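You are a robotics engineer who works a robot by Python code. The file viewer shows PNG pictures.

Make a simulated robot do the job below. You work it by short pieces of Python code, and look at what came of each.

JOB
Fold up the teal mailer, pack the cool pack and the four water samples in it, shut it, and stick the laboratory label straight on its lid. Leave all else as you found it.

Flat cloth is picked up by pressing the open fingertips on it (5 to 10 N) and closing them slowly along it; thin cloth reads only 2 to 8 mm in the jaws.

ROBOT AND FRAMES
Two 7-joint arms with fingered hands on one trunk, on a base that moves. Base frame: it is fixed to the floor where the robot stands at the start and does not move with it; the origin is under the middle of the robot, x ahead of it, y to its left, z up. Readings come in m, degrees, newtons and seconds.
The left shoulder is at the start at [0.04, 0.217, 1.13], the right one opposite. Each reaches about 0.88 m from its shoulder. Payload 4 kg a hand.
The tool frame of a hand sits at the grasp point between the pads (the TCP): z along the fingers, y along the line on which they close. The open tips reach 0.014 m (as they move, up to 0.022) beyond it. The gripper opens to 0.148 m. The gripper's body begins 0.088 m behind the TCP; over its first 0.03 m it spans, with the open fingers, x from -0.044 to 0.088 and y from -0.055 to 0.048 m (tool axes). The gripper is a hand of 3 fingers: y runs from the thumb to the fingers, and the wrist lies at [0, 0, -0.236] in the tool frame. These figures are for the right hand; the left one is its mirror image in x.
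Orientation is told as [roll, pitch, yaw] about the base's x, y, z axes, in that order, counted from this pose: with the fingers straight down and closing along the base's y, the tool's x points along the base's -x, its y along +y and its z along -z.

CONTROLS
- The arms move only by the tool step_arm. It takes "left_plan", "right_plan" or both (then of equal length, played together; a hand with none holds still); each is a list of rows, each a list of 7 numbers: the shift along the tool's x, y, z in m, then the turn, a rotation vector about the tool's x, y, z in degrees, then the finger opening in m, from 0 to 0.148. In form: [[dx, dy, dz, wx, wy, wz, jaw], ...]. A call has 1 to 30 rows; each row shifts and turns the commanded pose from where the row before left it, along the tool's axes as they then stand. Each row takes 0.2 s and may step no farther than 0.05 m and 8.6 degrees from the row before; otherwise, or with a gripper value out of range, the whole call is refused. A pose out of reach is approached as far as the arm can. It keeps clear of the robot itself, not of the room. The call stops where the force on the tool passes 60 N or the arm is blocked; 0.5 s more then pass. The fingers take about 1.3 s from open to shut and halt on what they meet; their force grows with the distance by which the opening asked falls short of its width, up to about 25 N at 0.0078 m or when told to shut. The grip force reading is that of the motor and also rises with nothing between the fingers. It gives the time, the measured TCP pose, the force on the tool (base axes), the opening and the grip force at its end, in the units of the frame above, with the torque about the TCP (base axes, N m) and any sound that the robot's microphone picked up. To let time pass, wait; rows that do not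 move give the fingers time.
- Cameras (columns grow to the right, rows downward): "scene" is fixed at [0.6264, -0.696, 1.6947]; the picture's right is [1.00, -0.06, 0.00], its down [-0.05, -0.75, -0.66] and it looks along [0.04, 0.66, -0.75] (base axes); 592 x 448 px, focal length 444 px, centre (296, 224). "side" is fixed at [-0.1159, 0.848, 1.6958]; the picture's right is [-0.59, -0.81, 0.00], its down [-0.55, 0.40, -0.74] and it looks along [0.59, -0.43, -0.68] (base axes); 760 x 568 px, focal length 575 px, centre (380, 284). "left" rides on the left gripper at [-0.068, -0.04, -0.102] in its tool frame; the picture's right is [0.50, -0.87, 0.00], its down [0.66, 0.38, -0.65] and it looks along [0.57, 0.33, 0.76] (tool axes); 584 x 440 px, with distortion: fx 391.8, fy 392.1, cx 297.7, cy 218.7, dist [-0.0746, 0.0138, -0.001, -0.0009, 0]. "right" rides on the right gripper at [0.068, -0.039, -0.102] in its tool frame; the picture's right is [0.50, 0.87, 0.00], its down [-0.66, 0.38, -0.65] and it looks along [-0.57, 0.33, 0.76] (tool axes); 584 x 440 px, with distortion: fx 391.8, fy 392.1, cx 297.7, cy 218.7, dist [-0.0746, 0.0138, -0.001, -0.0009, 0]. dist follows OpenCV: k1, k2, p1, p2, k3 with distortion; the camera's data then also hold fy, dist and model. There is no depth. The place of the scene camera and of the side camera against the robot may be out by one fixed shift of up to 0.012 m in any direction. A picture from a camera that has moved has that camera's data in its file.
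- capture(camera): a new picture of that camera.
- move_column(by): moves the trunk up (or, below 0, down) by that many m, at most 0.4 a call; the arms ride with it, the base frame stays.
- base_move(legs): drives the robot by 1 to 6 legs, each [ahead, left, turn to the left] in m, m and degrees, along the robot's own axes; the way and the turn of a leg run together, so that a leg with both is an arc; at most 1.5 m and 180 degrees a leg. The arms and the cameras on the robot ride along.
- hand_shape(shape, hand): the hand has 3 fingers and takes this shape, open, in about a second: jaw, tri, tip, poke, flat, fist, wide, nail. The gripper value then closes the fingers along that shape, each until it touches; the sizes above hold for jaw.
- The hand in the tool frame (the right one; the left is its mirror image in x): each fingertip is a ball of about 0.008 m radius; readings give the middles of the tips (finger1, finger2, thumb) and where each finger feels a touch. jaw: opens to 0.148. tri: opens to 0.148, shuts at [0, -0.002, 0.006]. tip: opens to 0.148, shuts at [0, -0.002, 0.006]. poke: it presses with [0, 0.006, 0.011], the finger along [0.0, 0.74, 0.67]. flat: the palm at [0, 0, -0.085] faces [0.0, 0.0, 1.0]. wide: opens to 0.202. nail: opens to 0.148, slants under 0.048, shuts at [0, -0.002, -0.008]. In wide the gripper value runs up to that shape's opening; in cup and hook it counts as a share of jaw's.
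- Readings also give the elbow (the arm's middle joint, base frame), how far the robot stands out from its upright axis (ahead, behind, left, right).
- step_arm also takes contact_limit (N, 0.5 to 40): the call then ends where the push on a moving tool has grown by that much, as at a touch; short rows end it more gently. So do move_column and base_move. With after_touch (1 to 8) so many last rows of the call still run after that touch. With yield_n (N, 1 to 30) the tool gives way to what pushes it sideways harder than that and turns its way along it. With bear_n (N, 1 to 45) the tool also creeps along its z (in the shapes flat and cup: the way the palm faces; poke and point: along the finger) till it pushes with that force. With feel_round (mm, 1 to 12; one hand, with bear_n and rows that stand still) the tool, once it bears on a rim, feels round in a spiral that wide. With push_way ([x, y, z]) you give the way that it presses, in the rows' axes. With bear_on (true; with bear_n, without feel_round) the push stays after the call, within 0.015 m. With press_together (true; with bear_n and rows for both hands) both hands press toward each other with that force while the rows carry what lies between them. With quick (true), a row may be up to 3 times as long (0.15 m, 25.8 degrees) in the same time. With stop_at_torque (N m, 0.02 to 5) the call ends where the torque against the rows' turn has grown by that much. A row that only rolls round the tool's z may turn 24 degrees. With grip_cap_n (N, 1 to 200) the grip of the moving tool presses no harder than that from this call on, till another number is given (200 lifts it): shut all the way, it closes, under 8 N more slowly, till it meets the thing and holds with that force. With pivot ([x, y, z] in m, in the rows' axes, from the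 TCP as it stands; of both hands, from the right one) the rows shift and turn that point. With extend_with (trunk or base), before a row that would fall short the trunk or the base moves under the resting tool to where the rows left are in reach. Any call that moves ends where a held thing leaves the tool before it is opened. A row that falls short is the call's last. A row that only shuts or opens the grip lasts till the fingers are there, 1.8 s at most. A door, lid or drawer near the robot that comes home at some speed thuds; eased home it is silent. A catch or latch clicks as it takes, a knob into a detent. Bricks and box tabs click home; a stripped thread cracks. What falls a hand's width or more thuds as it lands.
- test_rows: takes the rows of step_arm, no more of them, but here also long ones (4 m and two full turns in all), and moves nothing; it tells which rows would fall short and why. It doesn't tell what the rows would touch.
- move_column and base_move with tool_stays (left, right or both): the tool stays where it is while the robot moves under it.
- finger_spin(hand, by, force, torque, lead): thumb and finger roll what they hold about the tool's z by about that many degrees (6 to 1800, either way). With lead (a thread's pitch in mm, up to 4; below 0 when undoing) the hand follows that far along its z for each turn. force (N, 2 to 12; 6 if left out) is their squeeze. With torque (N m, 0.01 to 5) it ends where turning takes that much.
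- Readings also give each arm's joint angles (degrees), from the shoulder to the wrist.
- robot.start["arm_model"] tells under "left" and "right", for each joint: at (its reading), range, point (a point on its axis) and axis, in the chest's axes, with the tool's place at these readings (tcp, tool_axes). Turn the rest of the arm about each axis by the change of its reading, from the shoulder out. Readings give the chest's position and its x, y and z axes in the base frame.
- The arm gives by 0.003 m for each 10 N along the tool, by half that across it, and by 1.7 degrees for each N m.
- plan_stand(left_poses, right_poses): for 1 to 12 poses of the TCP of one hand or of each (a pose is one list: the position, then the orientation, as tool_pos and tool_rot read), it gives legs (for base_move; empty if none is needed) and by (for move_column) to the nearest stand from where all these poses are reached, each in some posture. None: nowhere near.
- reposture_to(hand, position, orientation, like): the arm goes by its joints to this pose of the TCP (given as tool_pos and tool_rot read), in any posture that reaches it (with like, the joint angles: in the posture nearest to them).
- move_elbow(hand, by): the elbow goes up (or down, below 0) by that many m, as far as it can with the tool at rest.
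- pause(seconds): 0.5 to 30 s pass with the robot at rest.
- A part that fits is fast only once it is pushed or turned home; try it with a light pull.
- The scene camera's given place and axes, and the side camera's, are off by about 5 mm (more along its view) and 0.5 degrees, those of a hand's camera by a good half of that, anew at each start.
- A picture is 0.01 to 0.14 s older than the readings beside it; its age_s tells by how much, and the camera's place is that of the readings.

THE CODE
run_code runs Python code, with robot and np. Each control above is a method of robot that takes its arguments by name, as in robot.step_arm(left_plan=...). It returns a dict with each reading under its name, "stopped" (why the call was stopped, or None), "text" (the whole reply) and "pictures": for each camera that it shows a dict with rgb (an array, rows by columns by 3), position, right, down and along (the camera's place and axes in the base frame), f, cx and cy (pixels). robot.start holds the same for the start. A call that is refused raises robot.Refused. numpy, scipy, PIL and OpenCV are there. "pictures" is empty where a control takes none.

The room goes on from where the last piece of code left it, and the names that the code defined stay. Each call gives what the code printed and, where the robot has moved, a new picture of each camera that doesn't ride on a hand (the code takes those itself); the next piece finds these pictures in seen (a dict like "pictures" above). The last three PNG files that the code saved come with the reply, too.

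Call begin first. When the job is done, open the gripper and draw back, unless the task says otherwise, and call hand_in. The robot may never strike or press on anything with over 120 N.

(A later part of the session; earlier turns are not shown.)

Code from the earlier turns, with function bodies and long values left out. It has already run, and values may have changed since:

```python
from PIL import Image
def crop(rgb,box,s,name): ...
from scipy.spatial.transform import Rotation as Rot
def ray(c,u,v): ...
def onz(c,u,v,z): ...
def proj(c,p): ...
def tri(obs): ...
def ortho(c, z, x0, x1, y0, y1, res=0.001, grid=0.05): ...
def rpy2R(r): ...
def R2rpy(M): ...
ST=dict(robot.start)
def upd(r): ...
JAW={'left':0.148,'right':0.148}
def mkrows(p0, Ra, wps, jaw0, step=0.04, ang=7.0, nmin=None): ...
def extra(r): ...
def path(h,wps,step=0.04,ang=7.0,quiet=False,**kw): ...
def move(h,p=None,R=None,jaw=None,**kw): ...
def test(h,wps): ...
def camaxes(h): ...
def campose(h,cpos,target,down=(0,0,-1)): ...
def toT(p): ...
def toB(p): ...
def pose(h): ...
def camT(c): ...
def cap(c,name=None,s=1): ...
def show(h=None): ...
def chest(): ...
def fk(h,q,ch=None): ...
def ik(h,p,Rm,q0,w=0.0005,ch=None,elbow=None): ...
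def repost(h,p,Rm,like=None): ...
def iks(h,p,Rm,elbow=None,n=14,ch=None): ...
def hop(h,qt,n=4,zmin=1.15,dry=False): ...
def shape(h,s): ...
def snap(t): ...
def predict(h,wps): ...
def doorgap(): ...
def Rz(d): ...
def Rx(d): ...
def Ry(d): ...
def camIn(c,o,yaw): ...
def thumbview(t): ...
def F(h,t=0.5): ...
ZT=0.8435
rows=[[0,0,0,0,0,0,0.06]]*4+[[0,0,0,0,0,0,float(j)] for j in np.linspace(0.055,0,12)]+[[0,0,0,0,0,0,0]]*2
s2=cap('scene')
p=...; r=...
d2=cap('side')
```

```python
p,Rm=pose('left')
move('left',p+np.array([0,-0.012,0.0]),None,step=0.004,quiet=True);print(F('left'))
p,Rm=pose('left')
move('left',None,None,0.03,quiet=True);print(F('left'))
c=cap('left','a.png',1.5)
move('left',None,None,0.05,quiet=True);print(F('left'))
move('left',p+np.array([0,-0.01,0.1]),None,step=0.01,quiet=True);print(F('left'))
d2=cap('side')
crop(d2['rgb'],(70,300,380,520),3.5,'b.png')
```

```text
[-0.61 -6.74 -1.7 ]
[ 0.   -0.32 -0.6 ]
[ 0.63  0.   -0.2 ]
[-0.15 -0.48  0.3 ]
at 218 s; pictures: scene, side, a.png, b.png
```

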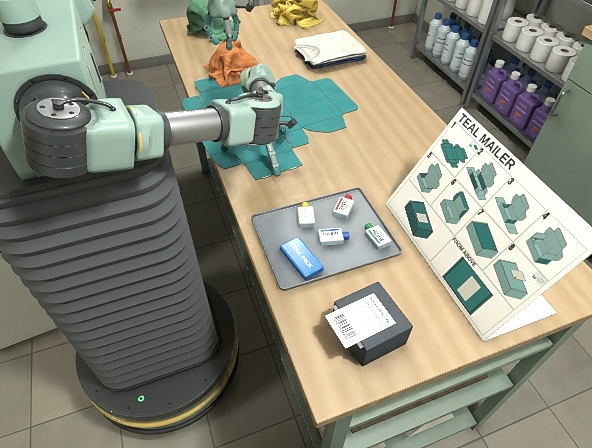

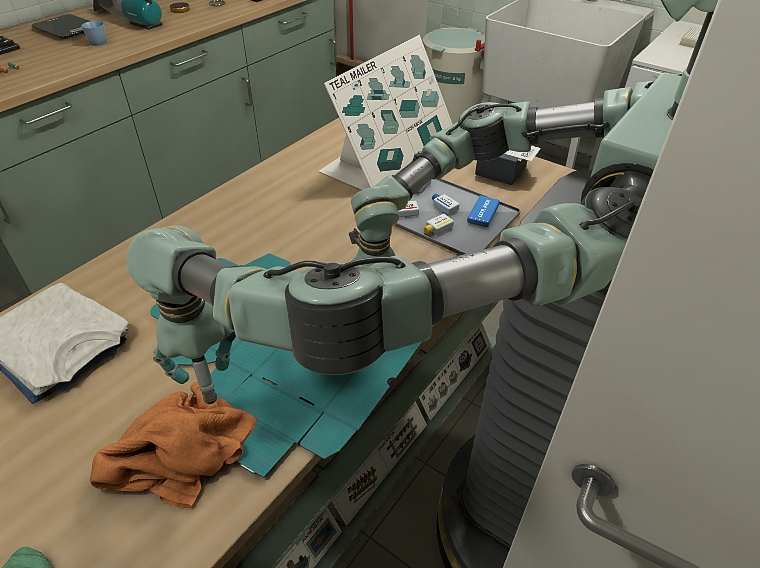

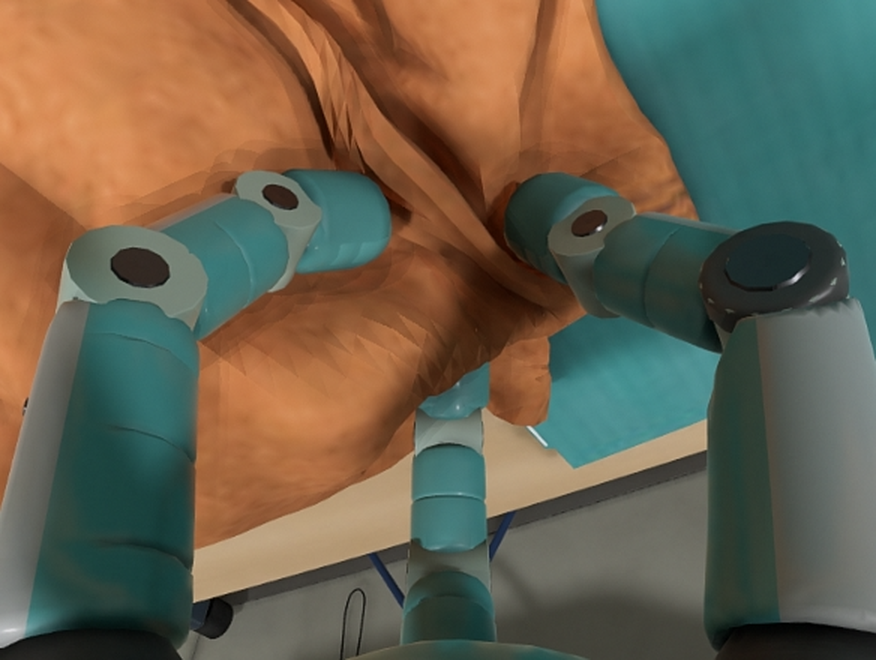

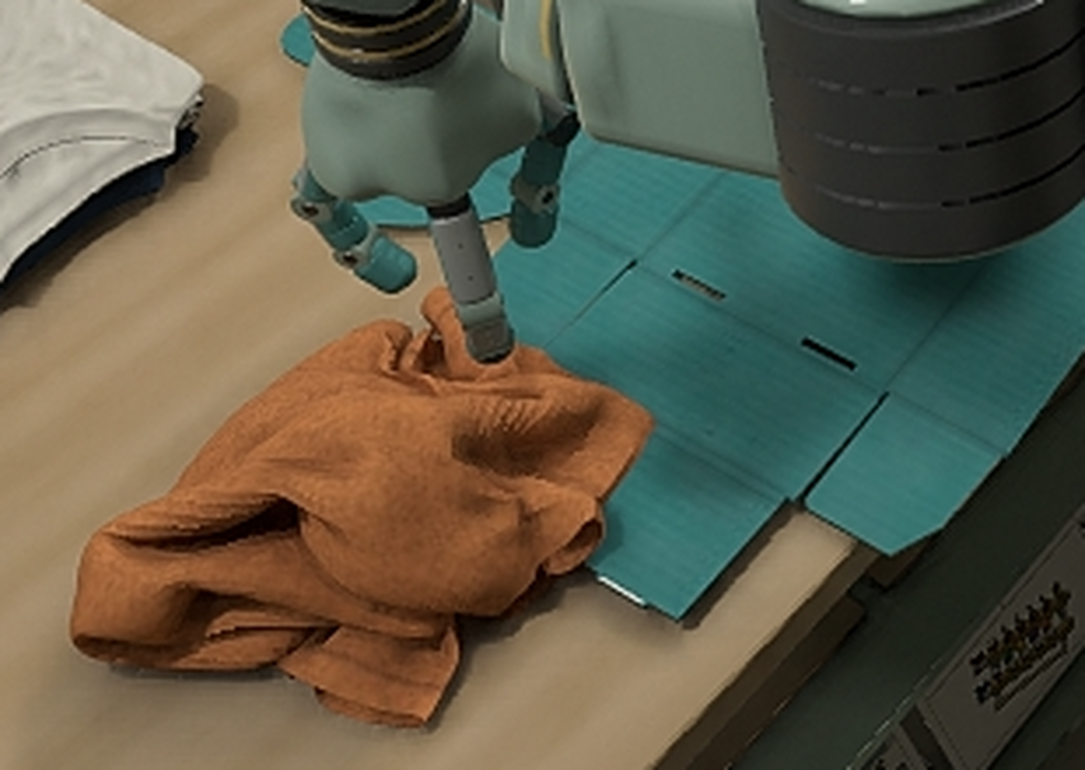

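```python
move('left',(0.70,0.50,1.03),rpy2R((0,0,0)),0.148,quiet=True)
p,Rm=campose('left',np.array([0.76,0.42,1.27]),(0.72,0.52,0.85),(-1,0,0))
move('left',p,Rm);print(doorgap())
c5=cap('left')
Image.fromarray(ortho(c5,ZT,0.5,1.0,0.25,0.85,0.0006,0.05)).save('b.png')
p,Rm=campose('left',np.array([0.86,0.47,1.06]),(0.69,0.55,0.85),(0,0,1))
print(p,R2rpy(Rm),predict('left',[(p,Rm)]),test('left',[(p,Rm)]))
```

```text
> left joints allow a turn about the tool's z of: [130.0, -230.0]
L p [0.7561 0.4509 1.143 ] r [ -6.  -37.5  27.9] F [-0.4 -0.2  1. ] w 0.1472 g 0.1 el [0.38 0.55 1.31] q [ 118   70 -111  110 -137   86  -46]
0.092
[0.7872 0.5049 0.9595] [0.4962 0.9408 4.7859] [(array([  89.,   45., -105.,   42., -108.,   96., -118.]), np.float64(0.0), np.float64(0.0), array([0.52, 0.46, 1.24]))] every row is in reach
left fingertips at the last pose, as now bent (base frame): [[0.641, 0.788, 0.953], [0.51, 0.733, 0.956], [0.623, 0.647, 0.953]]
at 221 s; pictures: scene, side, b.png
```

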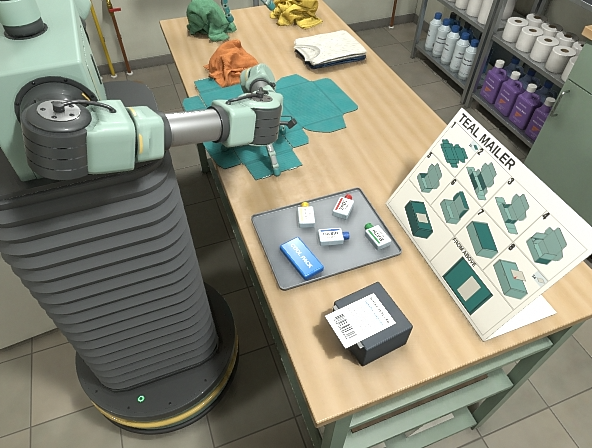

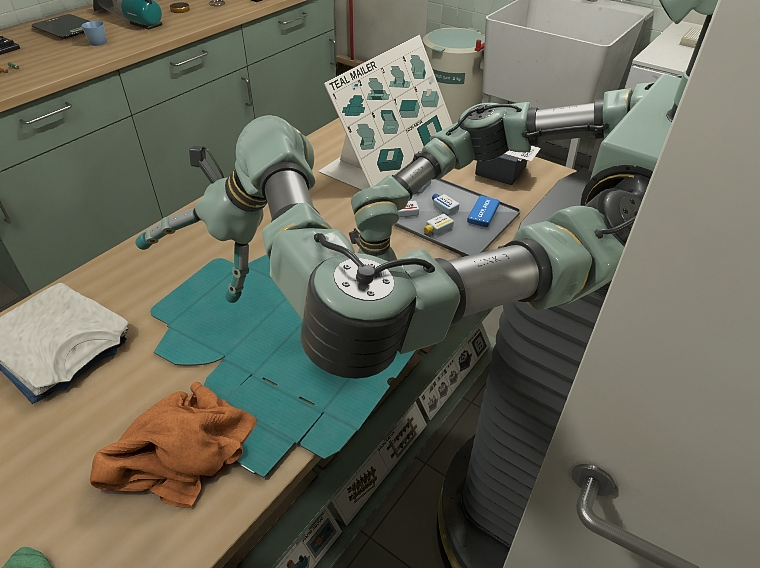

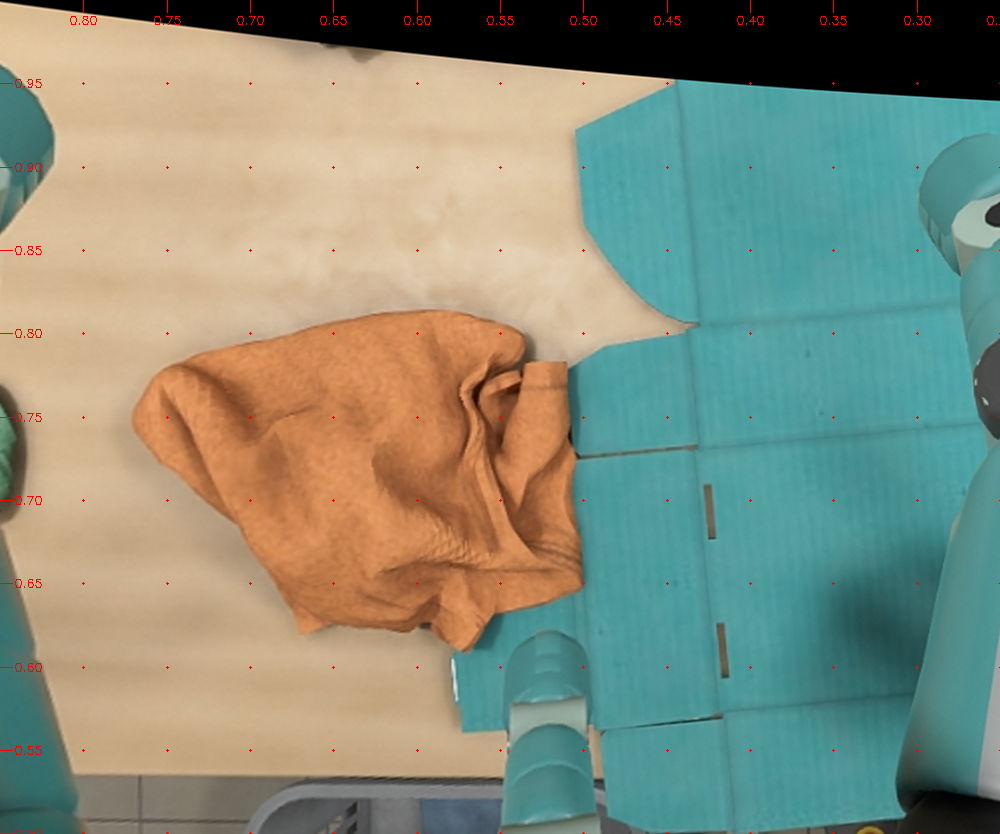

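```python
def tilt(dirdeg,t): # tool tip leans toward heading dirdeg by t
    ax=np.array([np.sin(np.radians(dirdeg)),-np.cos(np.radians(dirdeg)),0]);return Rot.from_rotvec(ax*np.radians(t)).as_matrix()
Rg=tilt(45,14)@rpy2R((0,0,0));print(Rg[:,2])
print(predict('left',[((0.70,0.64,0.98),Rg),((0.70,0.64,0.875),Rg)]))
move('left',(0.70,0.52,1.03),Rg,0.09,quiet=True)
move('left',(0.70,0.64,0.98),Rg,0.09,quiet=True)
move('left',(0.70,0.64,0.878),Rg,step=0.01,contact_limit=4);print(doorgap())
r=upd(robot.step_arm(left_plan=[[0,0,0,0,0,0,float(j)] for j in np.linspace(0.08,0,8)],grip_cap_n=15));JAW['left']=0;show('left')
for i in range(4):
    p,Rm=pose('left')
    r=move('left',p+np.array([0,-0.005,0.025]),None,step=0.005,contact_limit=5,quiet=True);print(pose('left')[0],F('left'),ST['left_gripper_width'])
    if r['stopped']:break
d2=cap('side')
crop(d2['rgb'],(70,300,380,520),3.5,'b.png')
```

```text
[ 0.1711  0.1711 -0.9703]
[(array([ 101.,   70., -116.,   68., -113.,   79., -113.]), np.float64(0.0), np.float64(0.0), array([0.39, 0.55, 1.27])), (array([  84.,   66., -114.,   61., -105.,   62., -108.]), np.float64(0.0), np.float64(0.0), array([0.41, 0.54, 1.22]))]
  > left joints allow a turn about the tool's z of: [60.0, -280.0]
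L p [0.702  0.64   0.8801] r [ 10.2 -10.3  -1. ] F [ 0.7 -0.2  1.6] w 0.0892 g 0.1 el [0.41 0.54 1.23] q [  85   66 -115   63 -105   61 -106]
0.105
L p [0.7019 0.6401 0.8797] r [ 10.3 -10.1  -0.8] F [-0.4 -0.4  0.5] w 0.0276 g 15.5 el [0.41 0.54 1.23] q [  85   66 -115   63 -105   61 -106]
[0.6999 0.6356 0.9046] [-0.38 -0.51 -0.5 ] 0.0261
[0.7006 0.6306 0.9294] [ 0.23 -1.23 -1.3 ] 0.0258
[0.6996 0.6235 0.9539] [-0.56 -0.76 -1.2 ] 0.0258
[0.6995 0.6202 0.9799] [-1.03 -1.24 -2.5 ] 0.0257
at 241 s; pictures: scene, side, b.png
```

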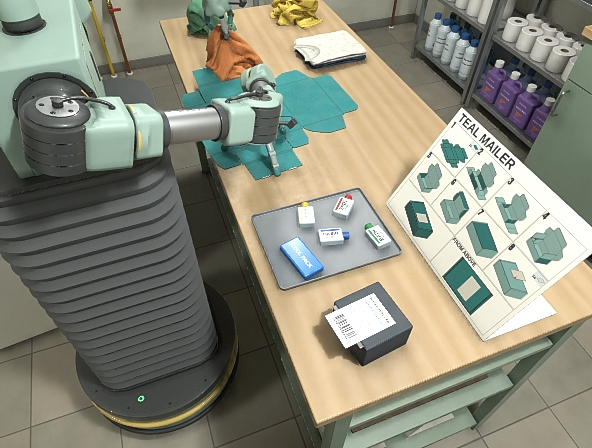

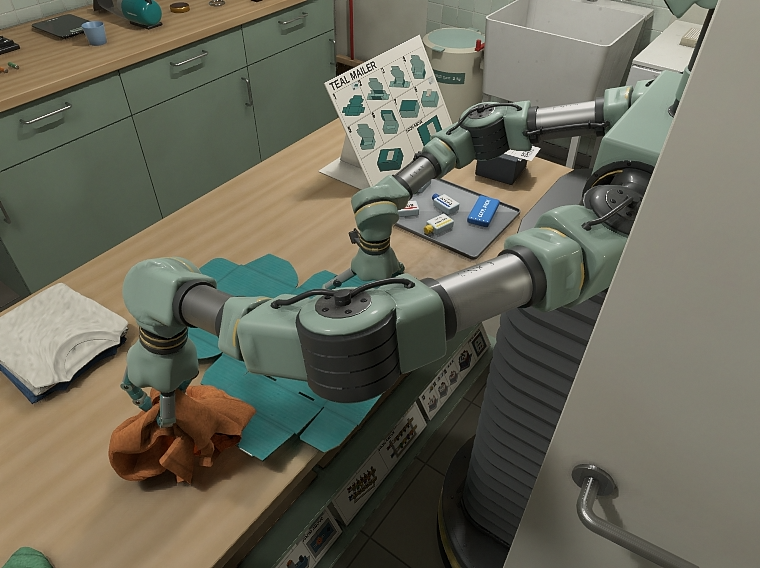

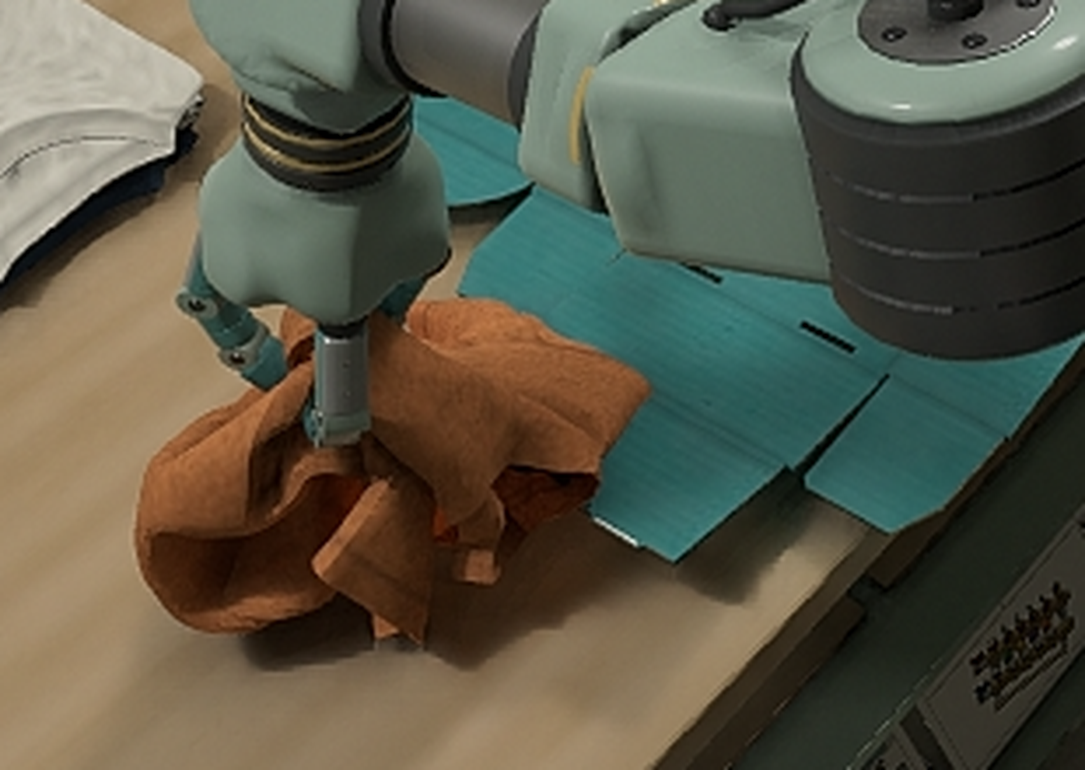

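```python
for i in range(4):
    p,Rm=pose('left')
    r=move('left',p+np.array([0,-0.012,0.025]),None,step=0.005,contact_limit=5,quiet=True);print(pose('left')[0],F('left'),ST['left_gripper_width'])
    if r['stopped']:break
d2=cap('side')
crop(d2['rgb'],(70,280,380,520),3.5,'b.png')
s2=cap('scene');crop(s2['rgb'],(170,0,380,180),5,'c.png')
c=cap('left','a.png',1.5)
```

```text
[0.6993 0.6087 1.0058] [ 0.07 -1.39 -1.8 ] 0.0238
[0.7014 0.5961 1.0297] [ 0.42 -1.61 -2.3 ] 0.0238
[0.6999 0.5835 1.0553] [-0.21 -0.98 -2.7 ] 0.0238
[0.7015 0.571  1.0791] [-1.1 -0.8 -1.8] 0.0238
at 250 s; pictures: scene, side, b.png, c.png, a.png
```

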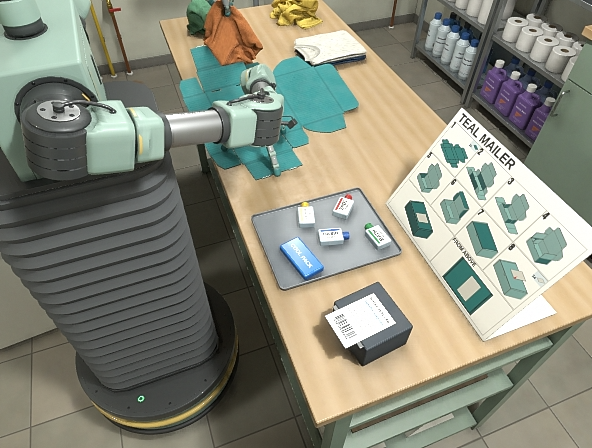

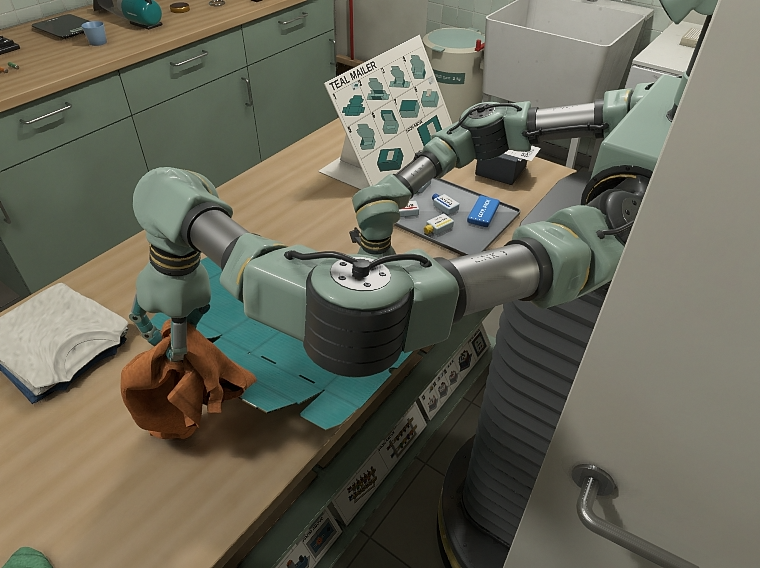

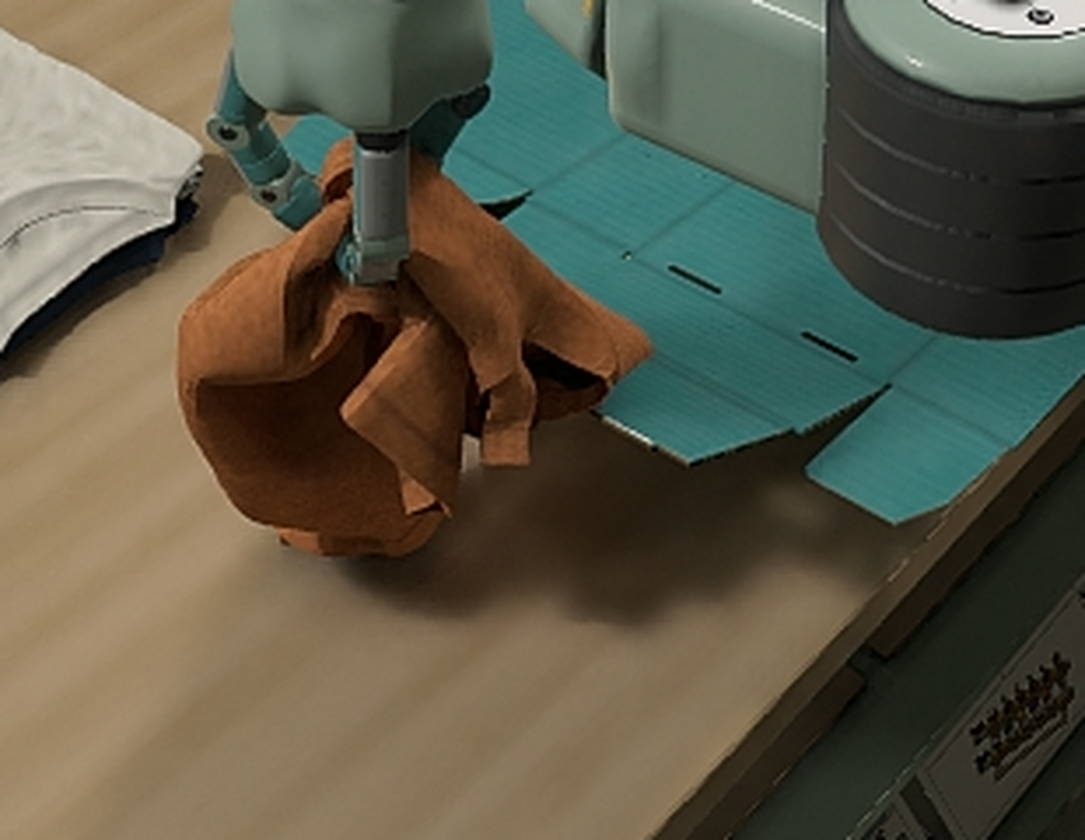

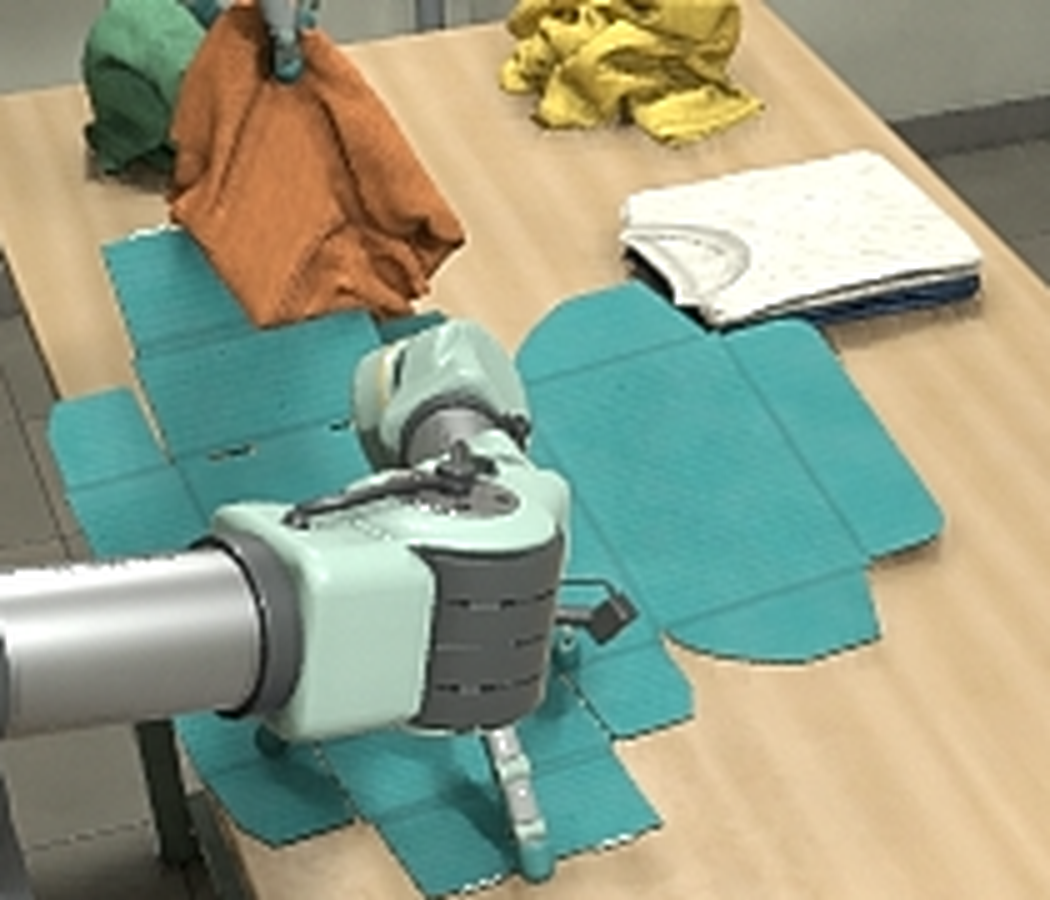

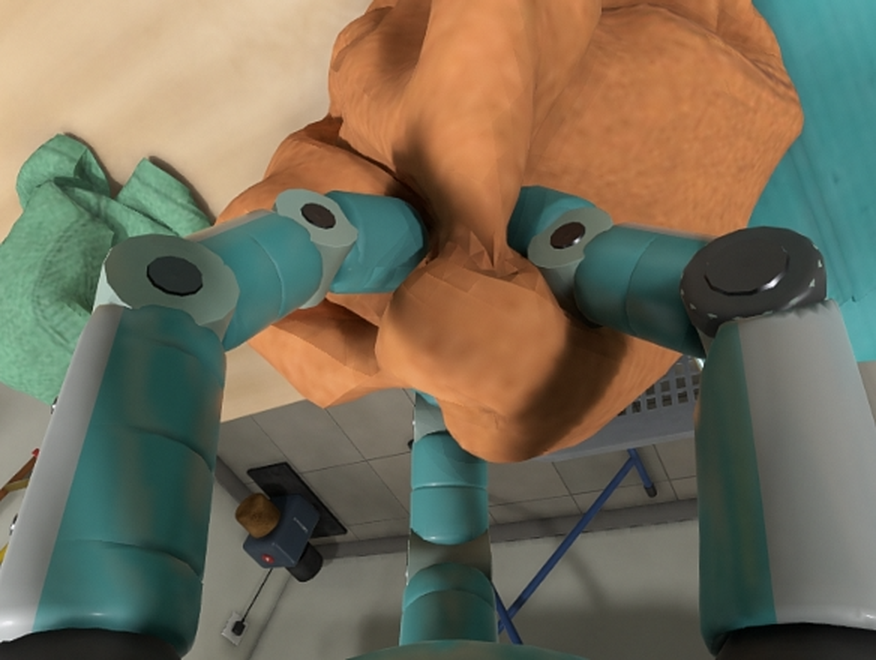

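```python
for v in (0.36,0.40,0.44):
  for hd,t in ((70,45),(70,60),(55,55)):
    Rg=tilt(hd,t)@rpy2R((0,0,hd-90+180))
    w=[((0.66,v,0.857),Rg)]
    print(v,hd,t,predict('right',w),test('right',w).split('\n')[0][:200])
```

```text
0.36 70 45 [(array([  61.,  -21.,  -96.,   55., -138.,   41.,    6.]), np.float64(0.0), np.float64(0.0), array([ 0.53, -0.06,  1.09]))] every row is in reach
0.36 70 60 [(array([  50.,  -15.,  -88.,   60., -152.,   26.,   12.]), np.float64(0.0), np.float64(0.0), array([ 0.51, -0.09,  1.03]))] every row is in reach
0.36 55 55 [(array([  64.,  -21., -108.,   61., -162.,   37.,   52.]), np.float64(0.005), np.float64(5.2), array([ 0.54, -0.06,  1.1 ]))] right hand would fall short: row 1 (row 1: joint 2, 5 at its end (1 is at the shoulder); short by 0.022 m and 6.0 degrees; the last pose is in reach with the trunk moved by -0.05 m; with extend_with t
0.4 70 45 [(array([  56.,  -21.,  -90.,   55., -144.,   39.,    5.]), np.float64(0.026), np.float64(4.4), array([ 0.51, -0.06,  1.07]))] right hand would fall short: row 1 (row 1: the arm would meet the robot's body; short by 0.072 m and 15.0 degrees; no clear posture reaches the last pose from here; it does with the base 0.071 m ahead
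0.4 70 60 [(array([  51.,  -21.,  -90.,   51., -149.,   22.,   12.]), np.float64(0.009), np.float64(0.8), array([ 0.5 , -0.06,  1.05]))] right hand would fall short: row 1 (row 1: the arm would meet the robot's body; short by 0.033 m and 8.0 degrees; the last pose is in reach with the trunk moved by -0.1 m; with extend_with the robot l
0.4 55 55 [(array([  54.,  -21.,  -93.,   56., -162.,   35.,   32.]), np.float64(0.02), np.float64(6.9), array([ 0.51, -0.06,  1.06]))] right hand would fall short: row 1 (row 1: the arm would meet the robot's body; short by 0.061 m and 13.0 degrees; no clear posture reaches the last pose from here; it does with the base 0.071 m ahead
0.44 70 45 [(array([  54.,  -21.,  -90.,   56., -147.,   35.,    8.]), np.float64(0.057), np.float64(8.3), array([ 0.51, -0.06,  1.06]))] right hand would fall short: row 1 (row 1: the arm would meet the robot's body; short by 0.141 m and 25.0 degrees; no clear posture reaches the last pose from here; it does with the base 0.0 m ahead a
0.44 70 60 [(array([  50.,  -21.,  -90.,   53., -154.,   20.,   18.]), np.float64(0.043), np.float64(3.2), array([ 0.5 , -0.06,  1.04]))] right hand would fall short: row 1 (row 1: the arm would meet the robot's body; short by 0.091 m and 20.0 degrees; no clear posture reaches the last pose from here; it does with the base 0.071 m ahead
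0.44 55 55 [(array([  51.,  -21.,  -90.,   56., -162.,   31.,   29.]), np.float64(0.051), np.float64(9.7), array([ 0.5 , -0.06,  1.05]))] right hand would fall short: row 1 (row 1: the arm would meet the robot's body; short by 0.123 m and 23.0 degrees; no clear posture reaches the last pose from here; it does with the base 0.0 m ahead a
at 250 s; pictures: scene, side
```

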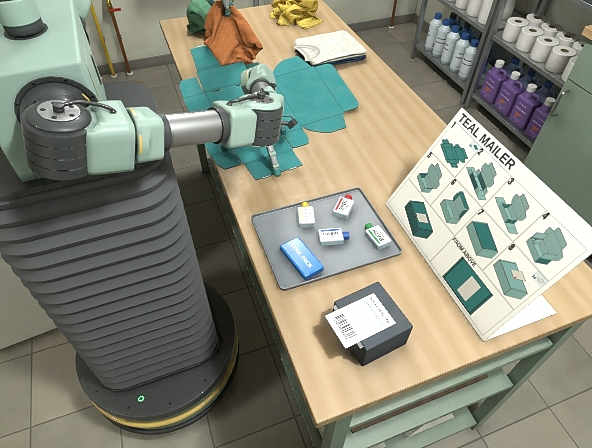

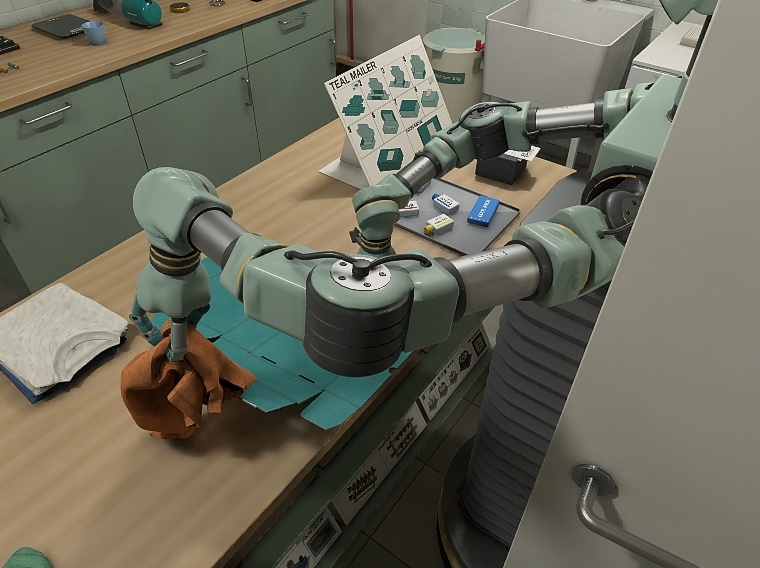

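```python
def path2(wl,wr,step=0.04,ang=7.0,quiet=False,**kw):
    # lists of equal length; each pair of waypoints is reached together
    pl,Rl=pose('left');pr,Rr=pose('right');jl,jr=JAW['left'],JAW['right'];L_=[];R_=[]
    for a,b in zip(wl,wr):
        ra=mkrows(pl,Rl,[a],jl,step,ang);rb=mkrows(pr,Rr,[b],jr,step,ang);n=max(len(ra),len(rb))
        a=list(a)+[None]*(3-len(a));b=list(b)+[None]*(3-len(b))
        ra=mkrows(pl,Rl,[(a[0],a[1],a[2],n)],jl,step,ang);rb=mkrows(pr,Rr,[(b[0],b[1],b[2],n)],jr,step,ang)
        L_+=ra;R_+=rb;jl=ra[-1][6];jr=rb[-1][6]
        if a[0] is not None: pl=np.array(a[0],float)
        if a[1] is not None: Rl=a[1]
        if b[0] is not None: pr=np.array(b[0],float)
        if b[1] is not None: Rr=b[1]
    for i in range(0,len(L_),30):
        r=upd(robot.step_arm(left_plan=L_[i:i+30],right_plan=R_[i:i+30],**kw));JAW['left']=L_[i:i+30][-1][6];JAW['right']=R_[i:i+30][-1][6]
        e=extra(r)
        if e and not quiet: print('  >',e)
        if r['stopped']: print('STOPPED',r['stopped']);break
    if not quiet: show()
    return r
def extra(r):
    known=('clock','left_','right_','trunk travel','robot x','stands out','chest ','left joints allow','right joints allow')
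    return ' | '.join(l for l in r['text'].split('\n') if l.strip() and not l.startswith(known))
p,Rm=pose('left')
move('left',(0.70,0.585,0.985),None,step=0.01,quiet=True)
move('right',(0.665,0.135,0.875),rpy2R((0,0,124)),quiet=True)
move('right',(0.665,0.185,0.865),rpy2R((0,0,124)),quiet=True)
r=move('right',(0.665,0.185,0.83),None,step=0.002,contact_limit=4,quiet=True);print(r.get('right_touch'))
for i in range(2):
    p,Rm=pose('left');move('left',p+np.array([0,-0.05,0]),None,step=0.01,quiet=True)
    p,Rm=pose('right')
    r=path('right',[(p,Rm,None,6),(p+np.array([0,-0.052,0]),Rz(-2)@Rm)],step=0.003,bear_n=14)
s2=cap('scene')
Image.fromarray(ortho(s2,ZT,0.45,1.1,-0.2,0.7,0.001,0.05)).save('b.png')
```

```text
STOPPED stopped in row 17 (right hand): the force on the tool changed by as much as was asked; the commanded pose now lies on the row's line, as far along as the tool got
[[0.0932, 0.054, -0.0037], [-0.0946, 0.0549, -0.0049], None]
R p [0.6665 0.1361 0.8369] r [  0.3   0.1 122.1] F [ 0.1  3.8 15.3] w 0.2013 g 5.6 el [ 0.58 -0.13  1.15] q [  75  -11 -103   65 -126   89   20]
R p [0.6669 0.0834 0.8371] r [  0.2   0.3 120. ] F [-0.9  5.4 16.3] w 0.1999 g 3.2 el [ 0.6  -0.18  1.16] q [  76   -2 -103   76 -128   89   25]
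at 273 s; pictures: scene, side, b.png
```

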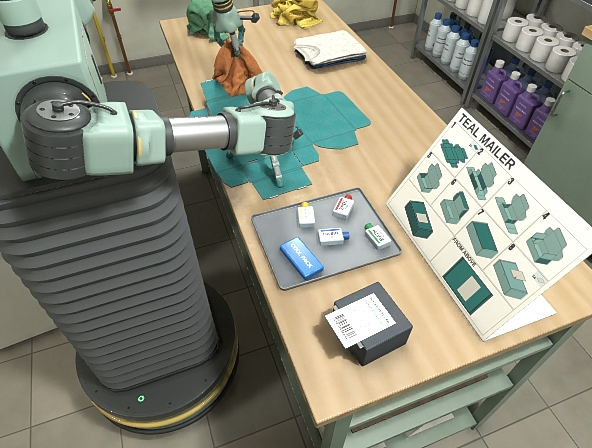

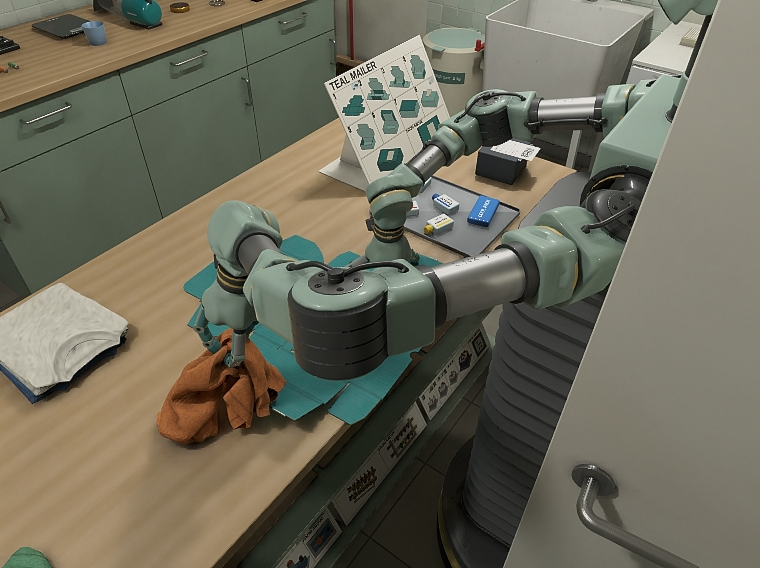

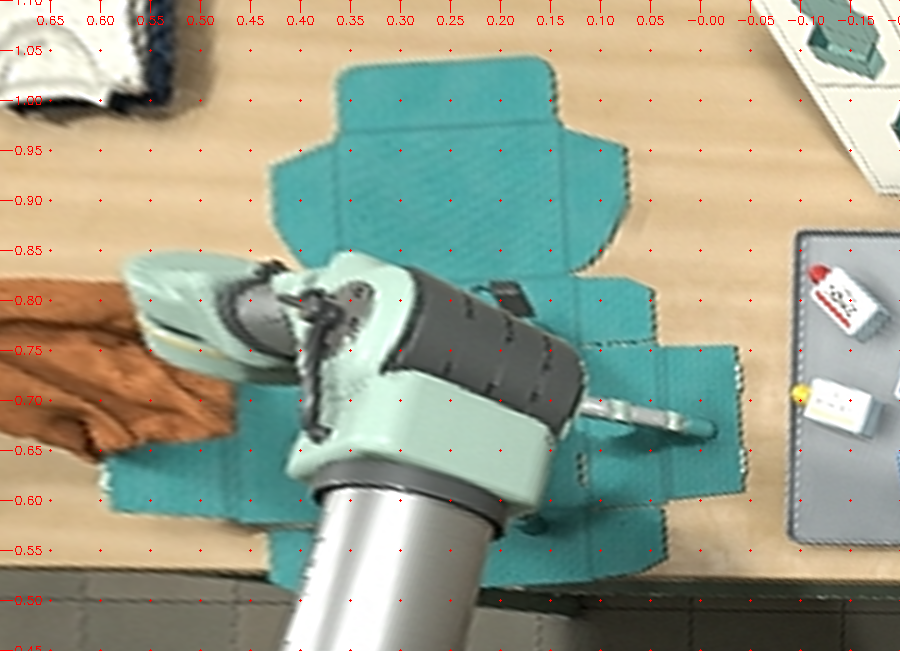

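```python
p,Rm=pose('right')
r=path('right',[(p,Rm,None,4),(p+np.array([0,-0.03,0]),Rz(-1)@Rm)],step=0.003,bear_n=14)
move('right',(0.667,0.06,0.93),None,quiet=True)
shape('right','jaw');JAW['right']=0.148
Rg=tilt(75,45)@rpy2R((0,0,165))
print(test('right',[((0.66,0.25,0.92),Rg)]))
move('right',(0.66,0.25,0.93),Rg,0.1)
c=cap('right','a.png',2)
```

```text
R p [0.6663 0.0548 0.8364] r [  0.2   0.3 118.9] F [-0.6  4.9 14.3] w 0.2013 g 5.9 el [ 0.6  -0.21  1.16] q [  76    3 -104   81 -128   88   27]
STOPPED stopped in row 3 (right hand): the held thing left the tool; the commanded pose is now the measured one
every row is in reach
right fingertips at the last pose, as now bent (base frame): [[0.623, 0.42, 0.887], [0.48, 0.411, 0.887], [0.547, 0.502, 0.975]]
R p [0.6603 0.2488 0.9318] r [-45.1   0.1 164.8] F [-1.  -0.4 -0.8] w 0.0998 g 0.0 el [ 0.59 -0.19  1.13] q [  71    0  -94   90 -139   50   10]
at 281 s; pictures: scene, side, a.png
```

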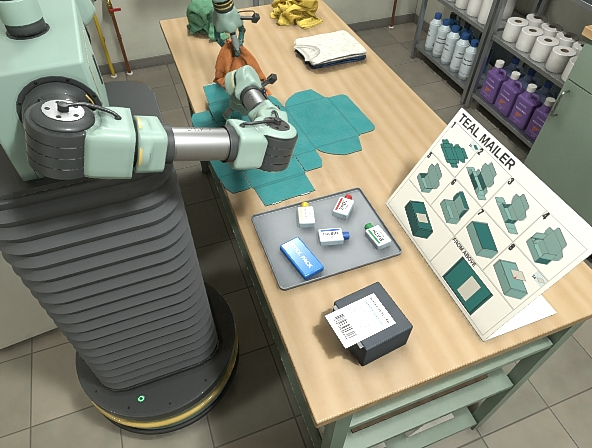

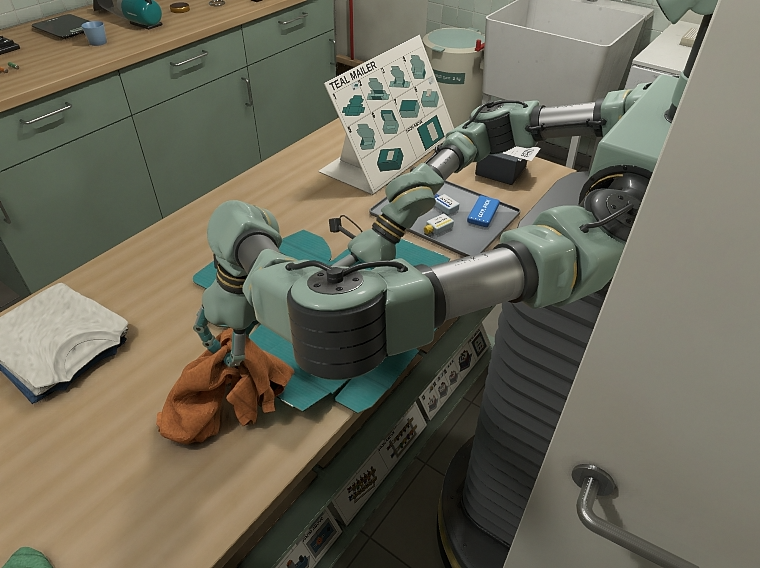

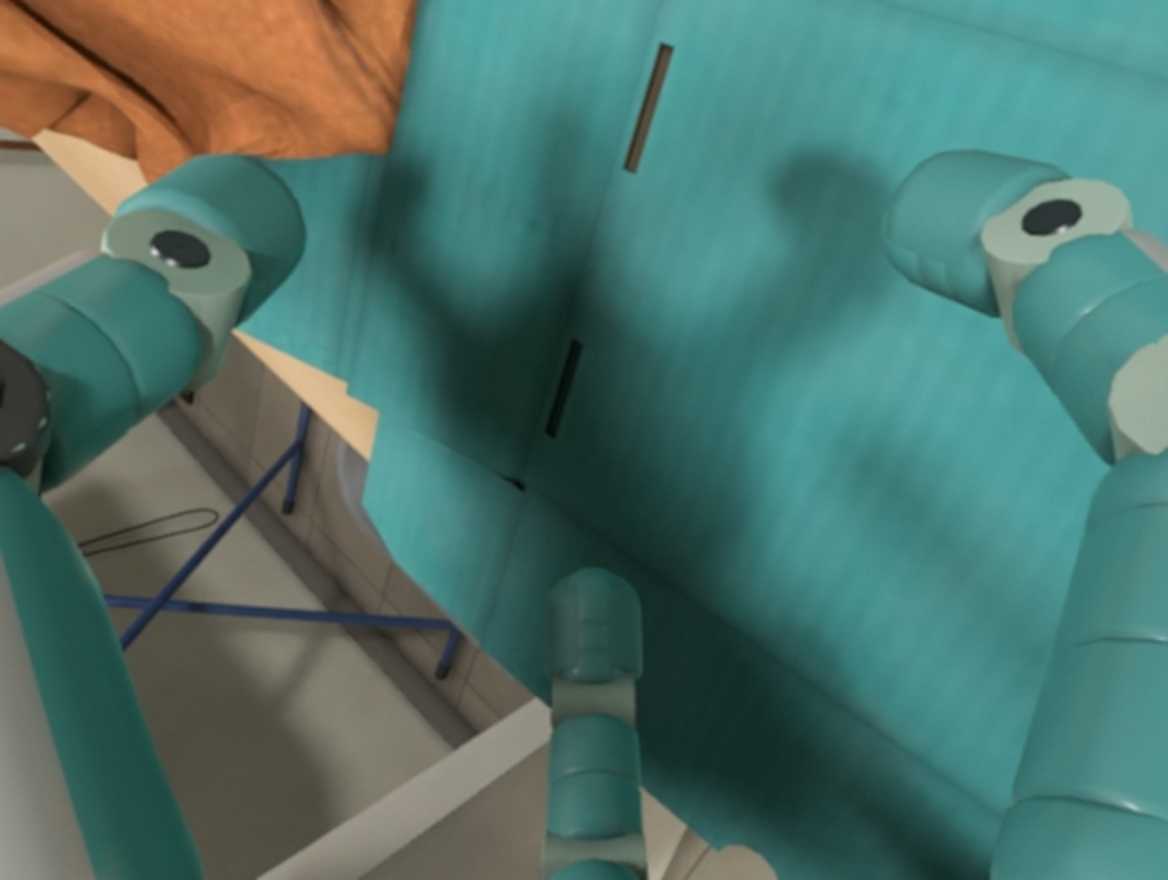

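```python
move('left',(0.72,0.48,0.94),None,step=0.01,quiet=True)
c=cap('right')
Image.fromarray(ortho(c,ZT,0.5,0.85,0.15,0.55,0.0004,0.05)).save('b.png')
print(doorgap())
```

```text
0.114
at 283 s; pictures: scene, side, b.png
```

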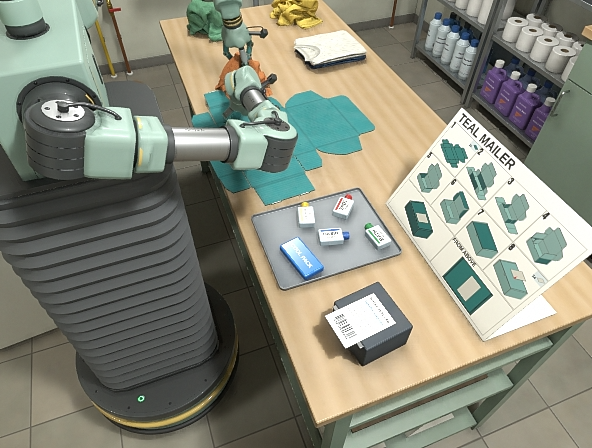

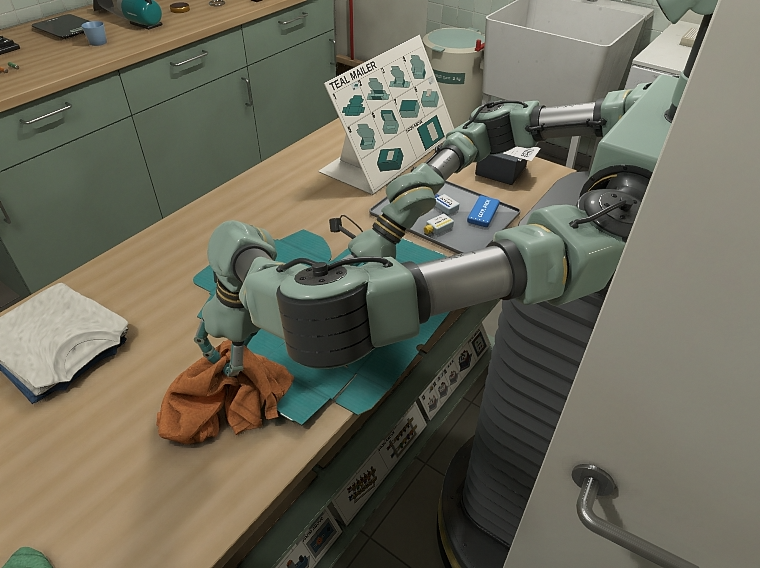

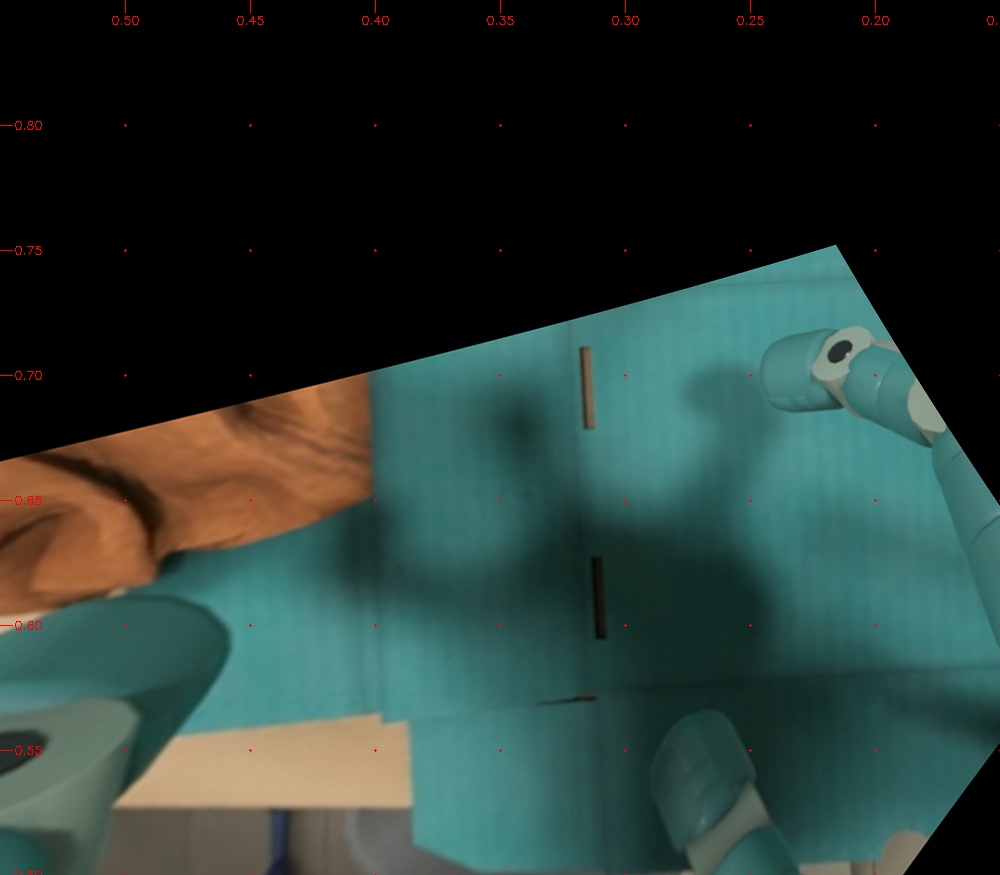

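```python
Rg=tilt(78,52)@rpy2R((0,0,180))
print(test('right',[((0.635,0.365,0.89),Rg),((0.635,0.365,0.866),Rg)]))
move('right',(0.635,0.365,0.90),Rg,0.05)
r=move('right',(0.635,0.365,0.85),None,step=0.002,contact_limit=10);print(r.get('right_touch'))
c=cap('right','a.png',1.5)
```

```text
every row is in reach
right fingertips at the last pose, as now bent (base frame): [[0.545, 0.543, 0.847], [0.449, 0.52, 0.831], [0.473, 0.581, 0.906]]
R p [0.632  0.3662 0.8984] r [-51.4   9.3 175.9] F [0.3 0.4 0. ] w 0.0505 g 0.0 el [ 0.55 -0.09  1.1 ] q [  64  -16  -97   68 -137   35   -3]
  > stopped in row 20 (right hand): the force on the tool changed by as much as was asked; the commanded pose now lies on the row's line, as far along as the tool got
STOPPED stopped in row 20 (right hand): the force on the tool changed by as much as was asked; the commanded pose now lies on the row's line, as far along as the tool got
R p [0.634  0.3668 0.8725] r [-51.7   8.7 175.9] F [1.7 1.7 6.7] w 0.0497 g 0.1 el [ 0.54 -0.09  1.09] q [  62  -17  -98   63 -132   31   -8]
[None, [-0.0302, 0.0219, 0.0095], None]
at 290 s; pictures: scene, side, a.png
```

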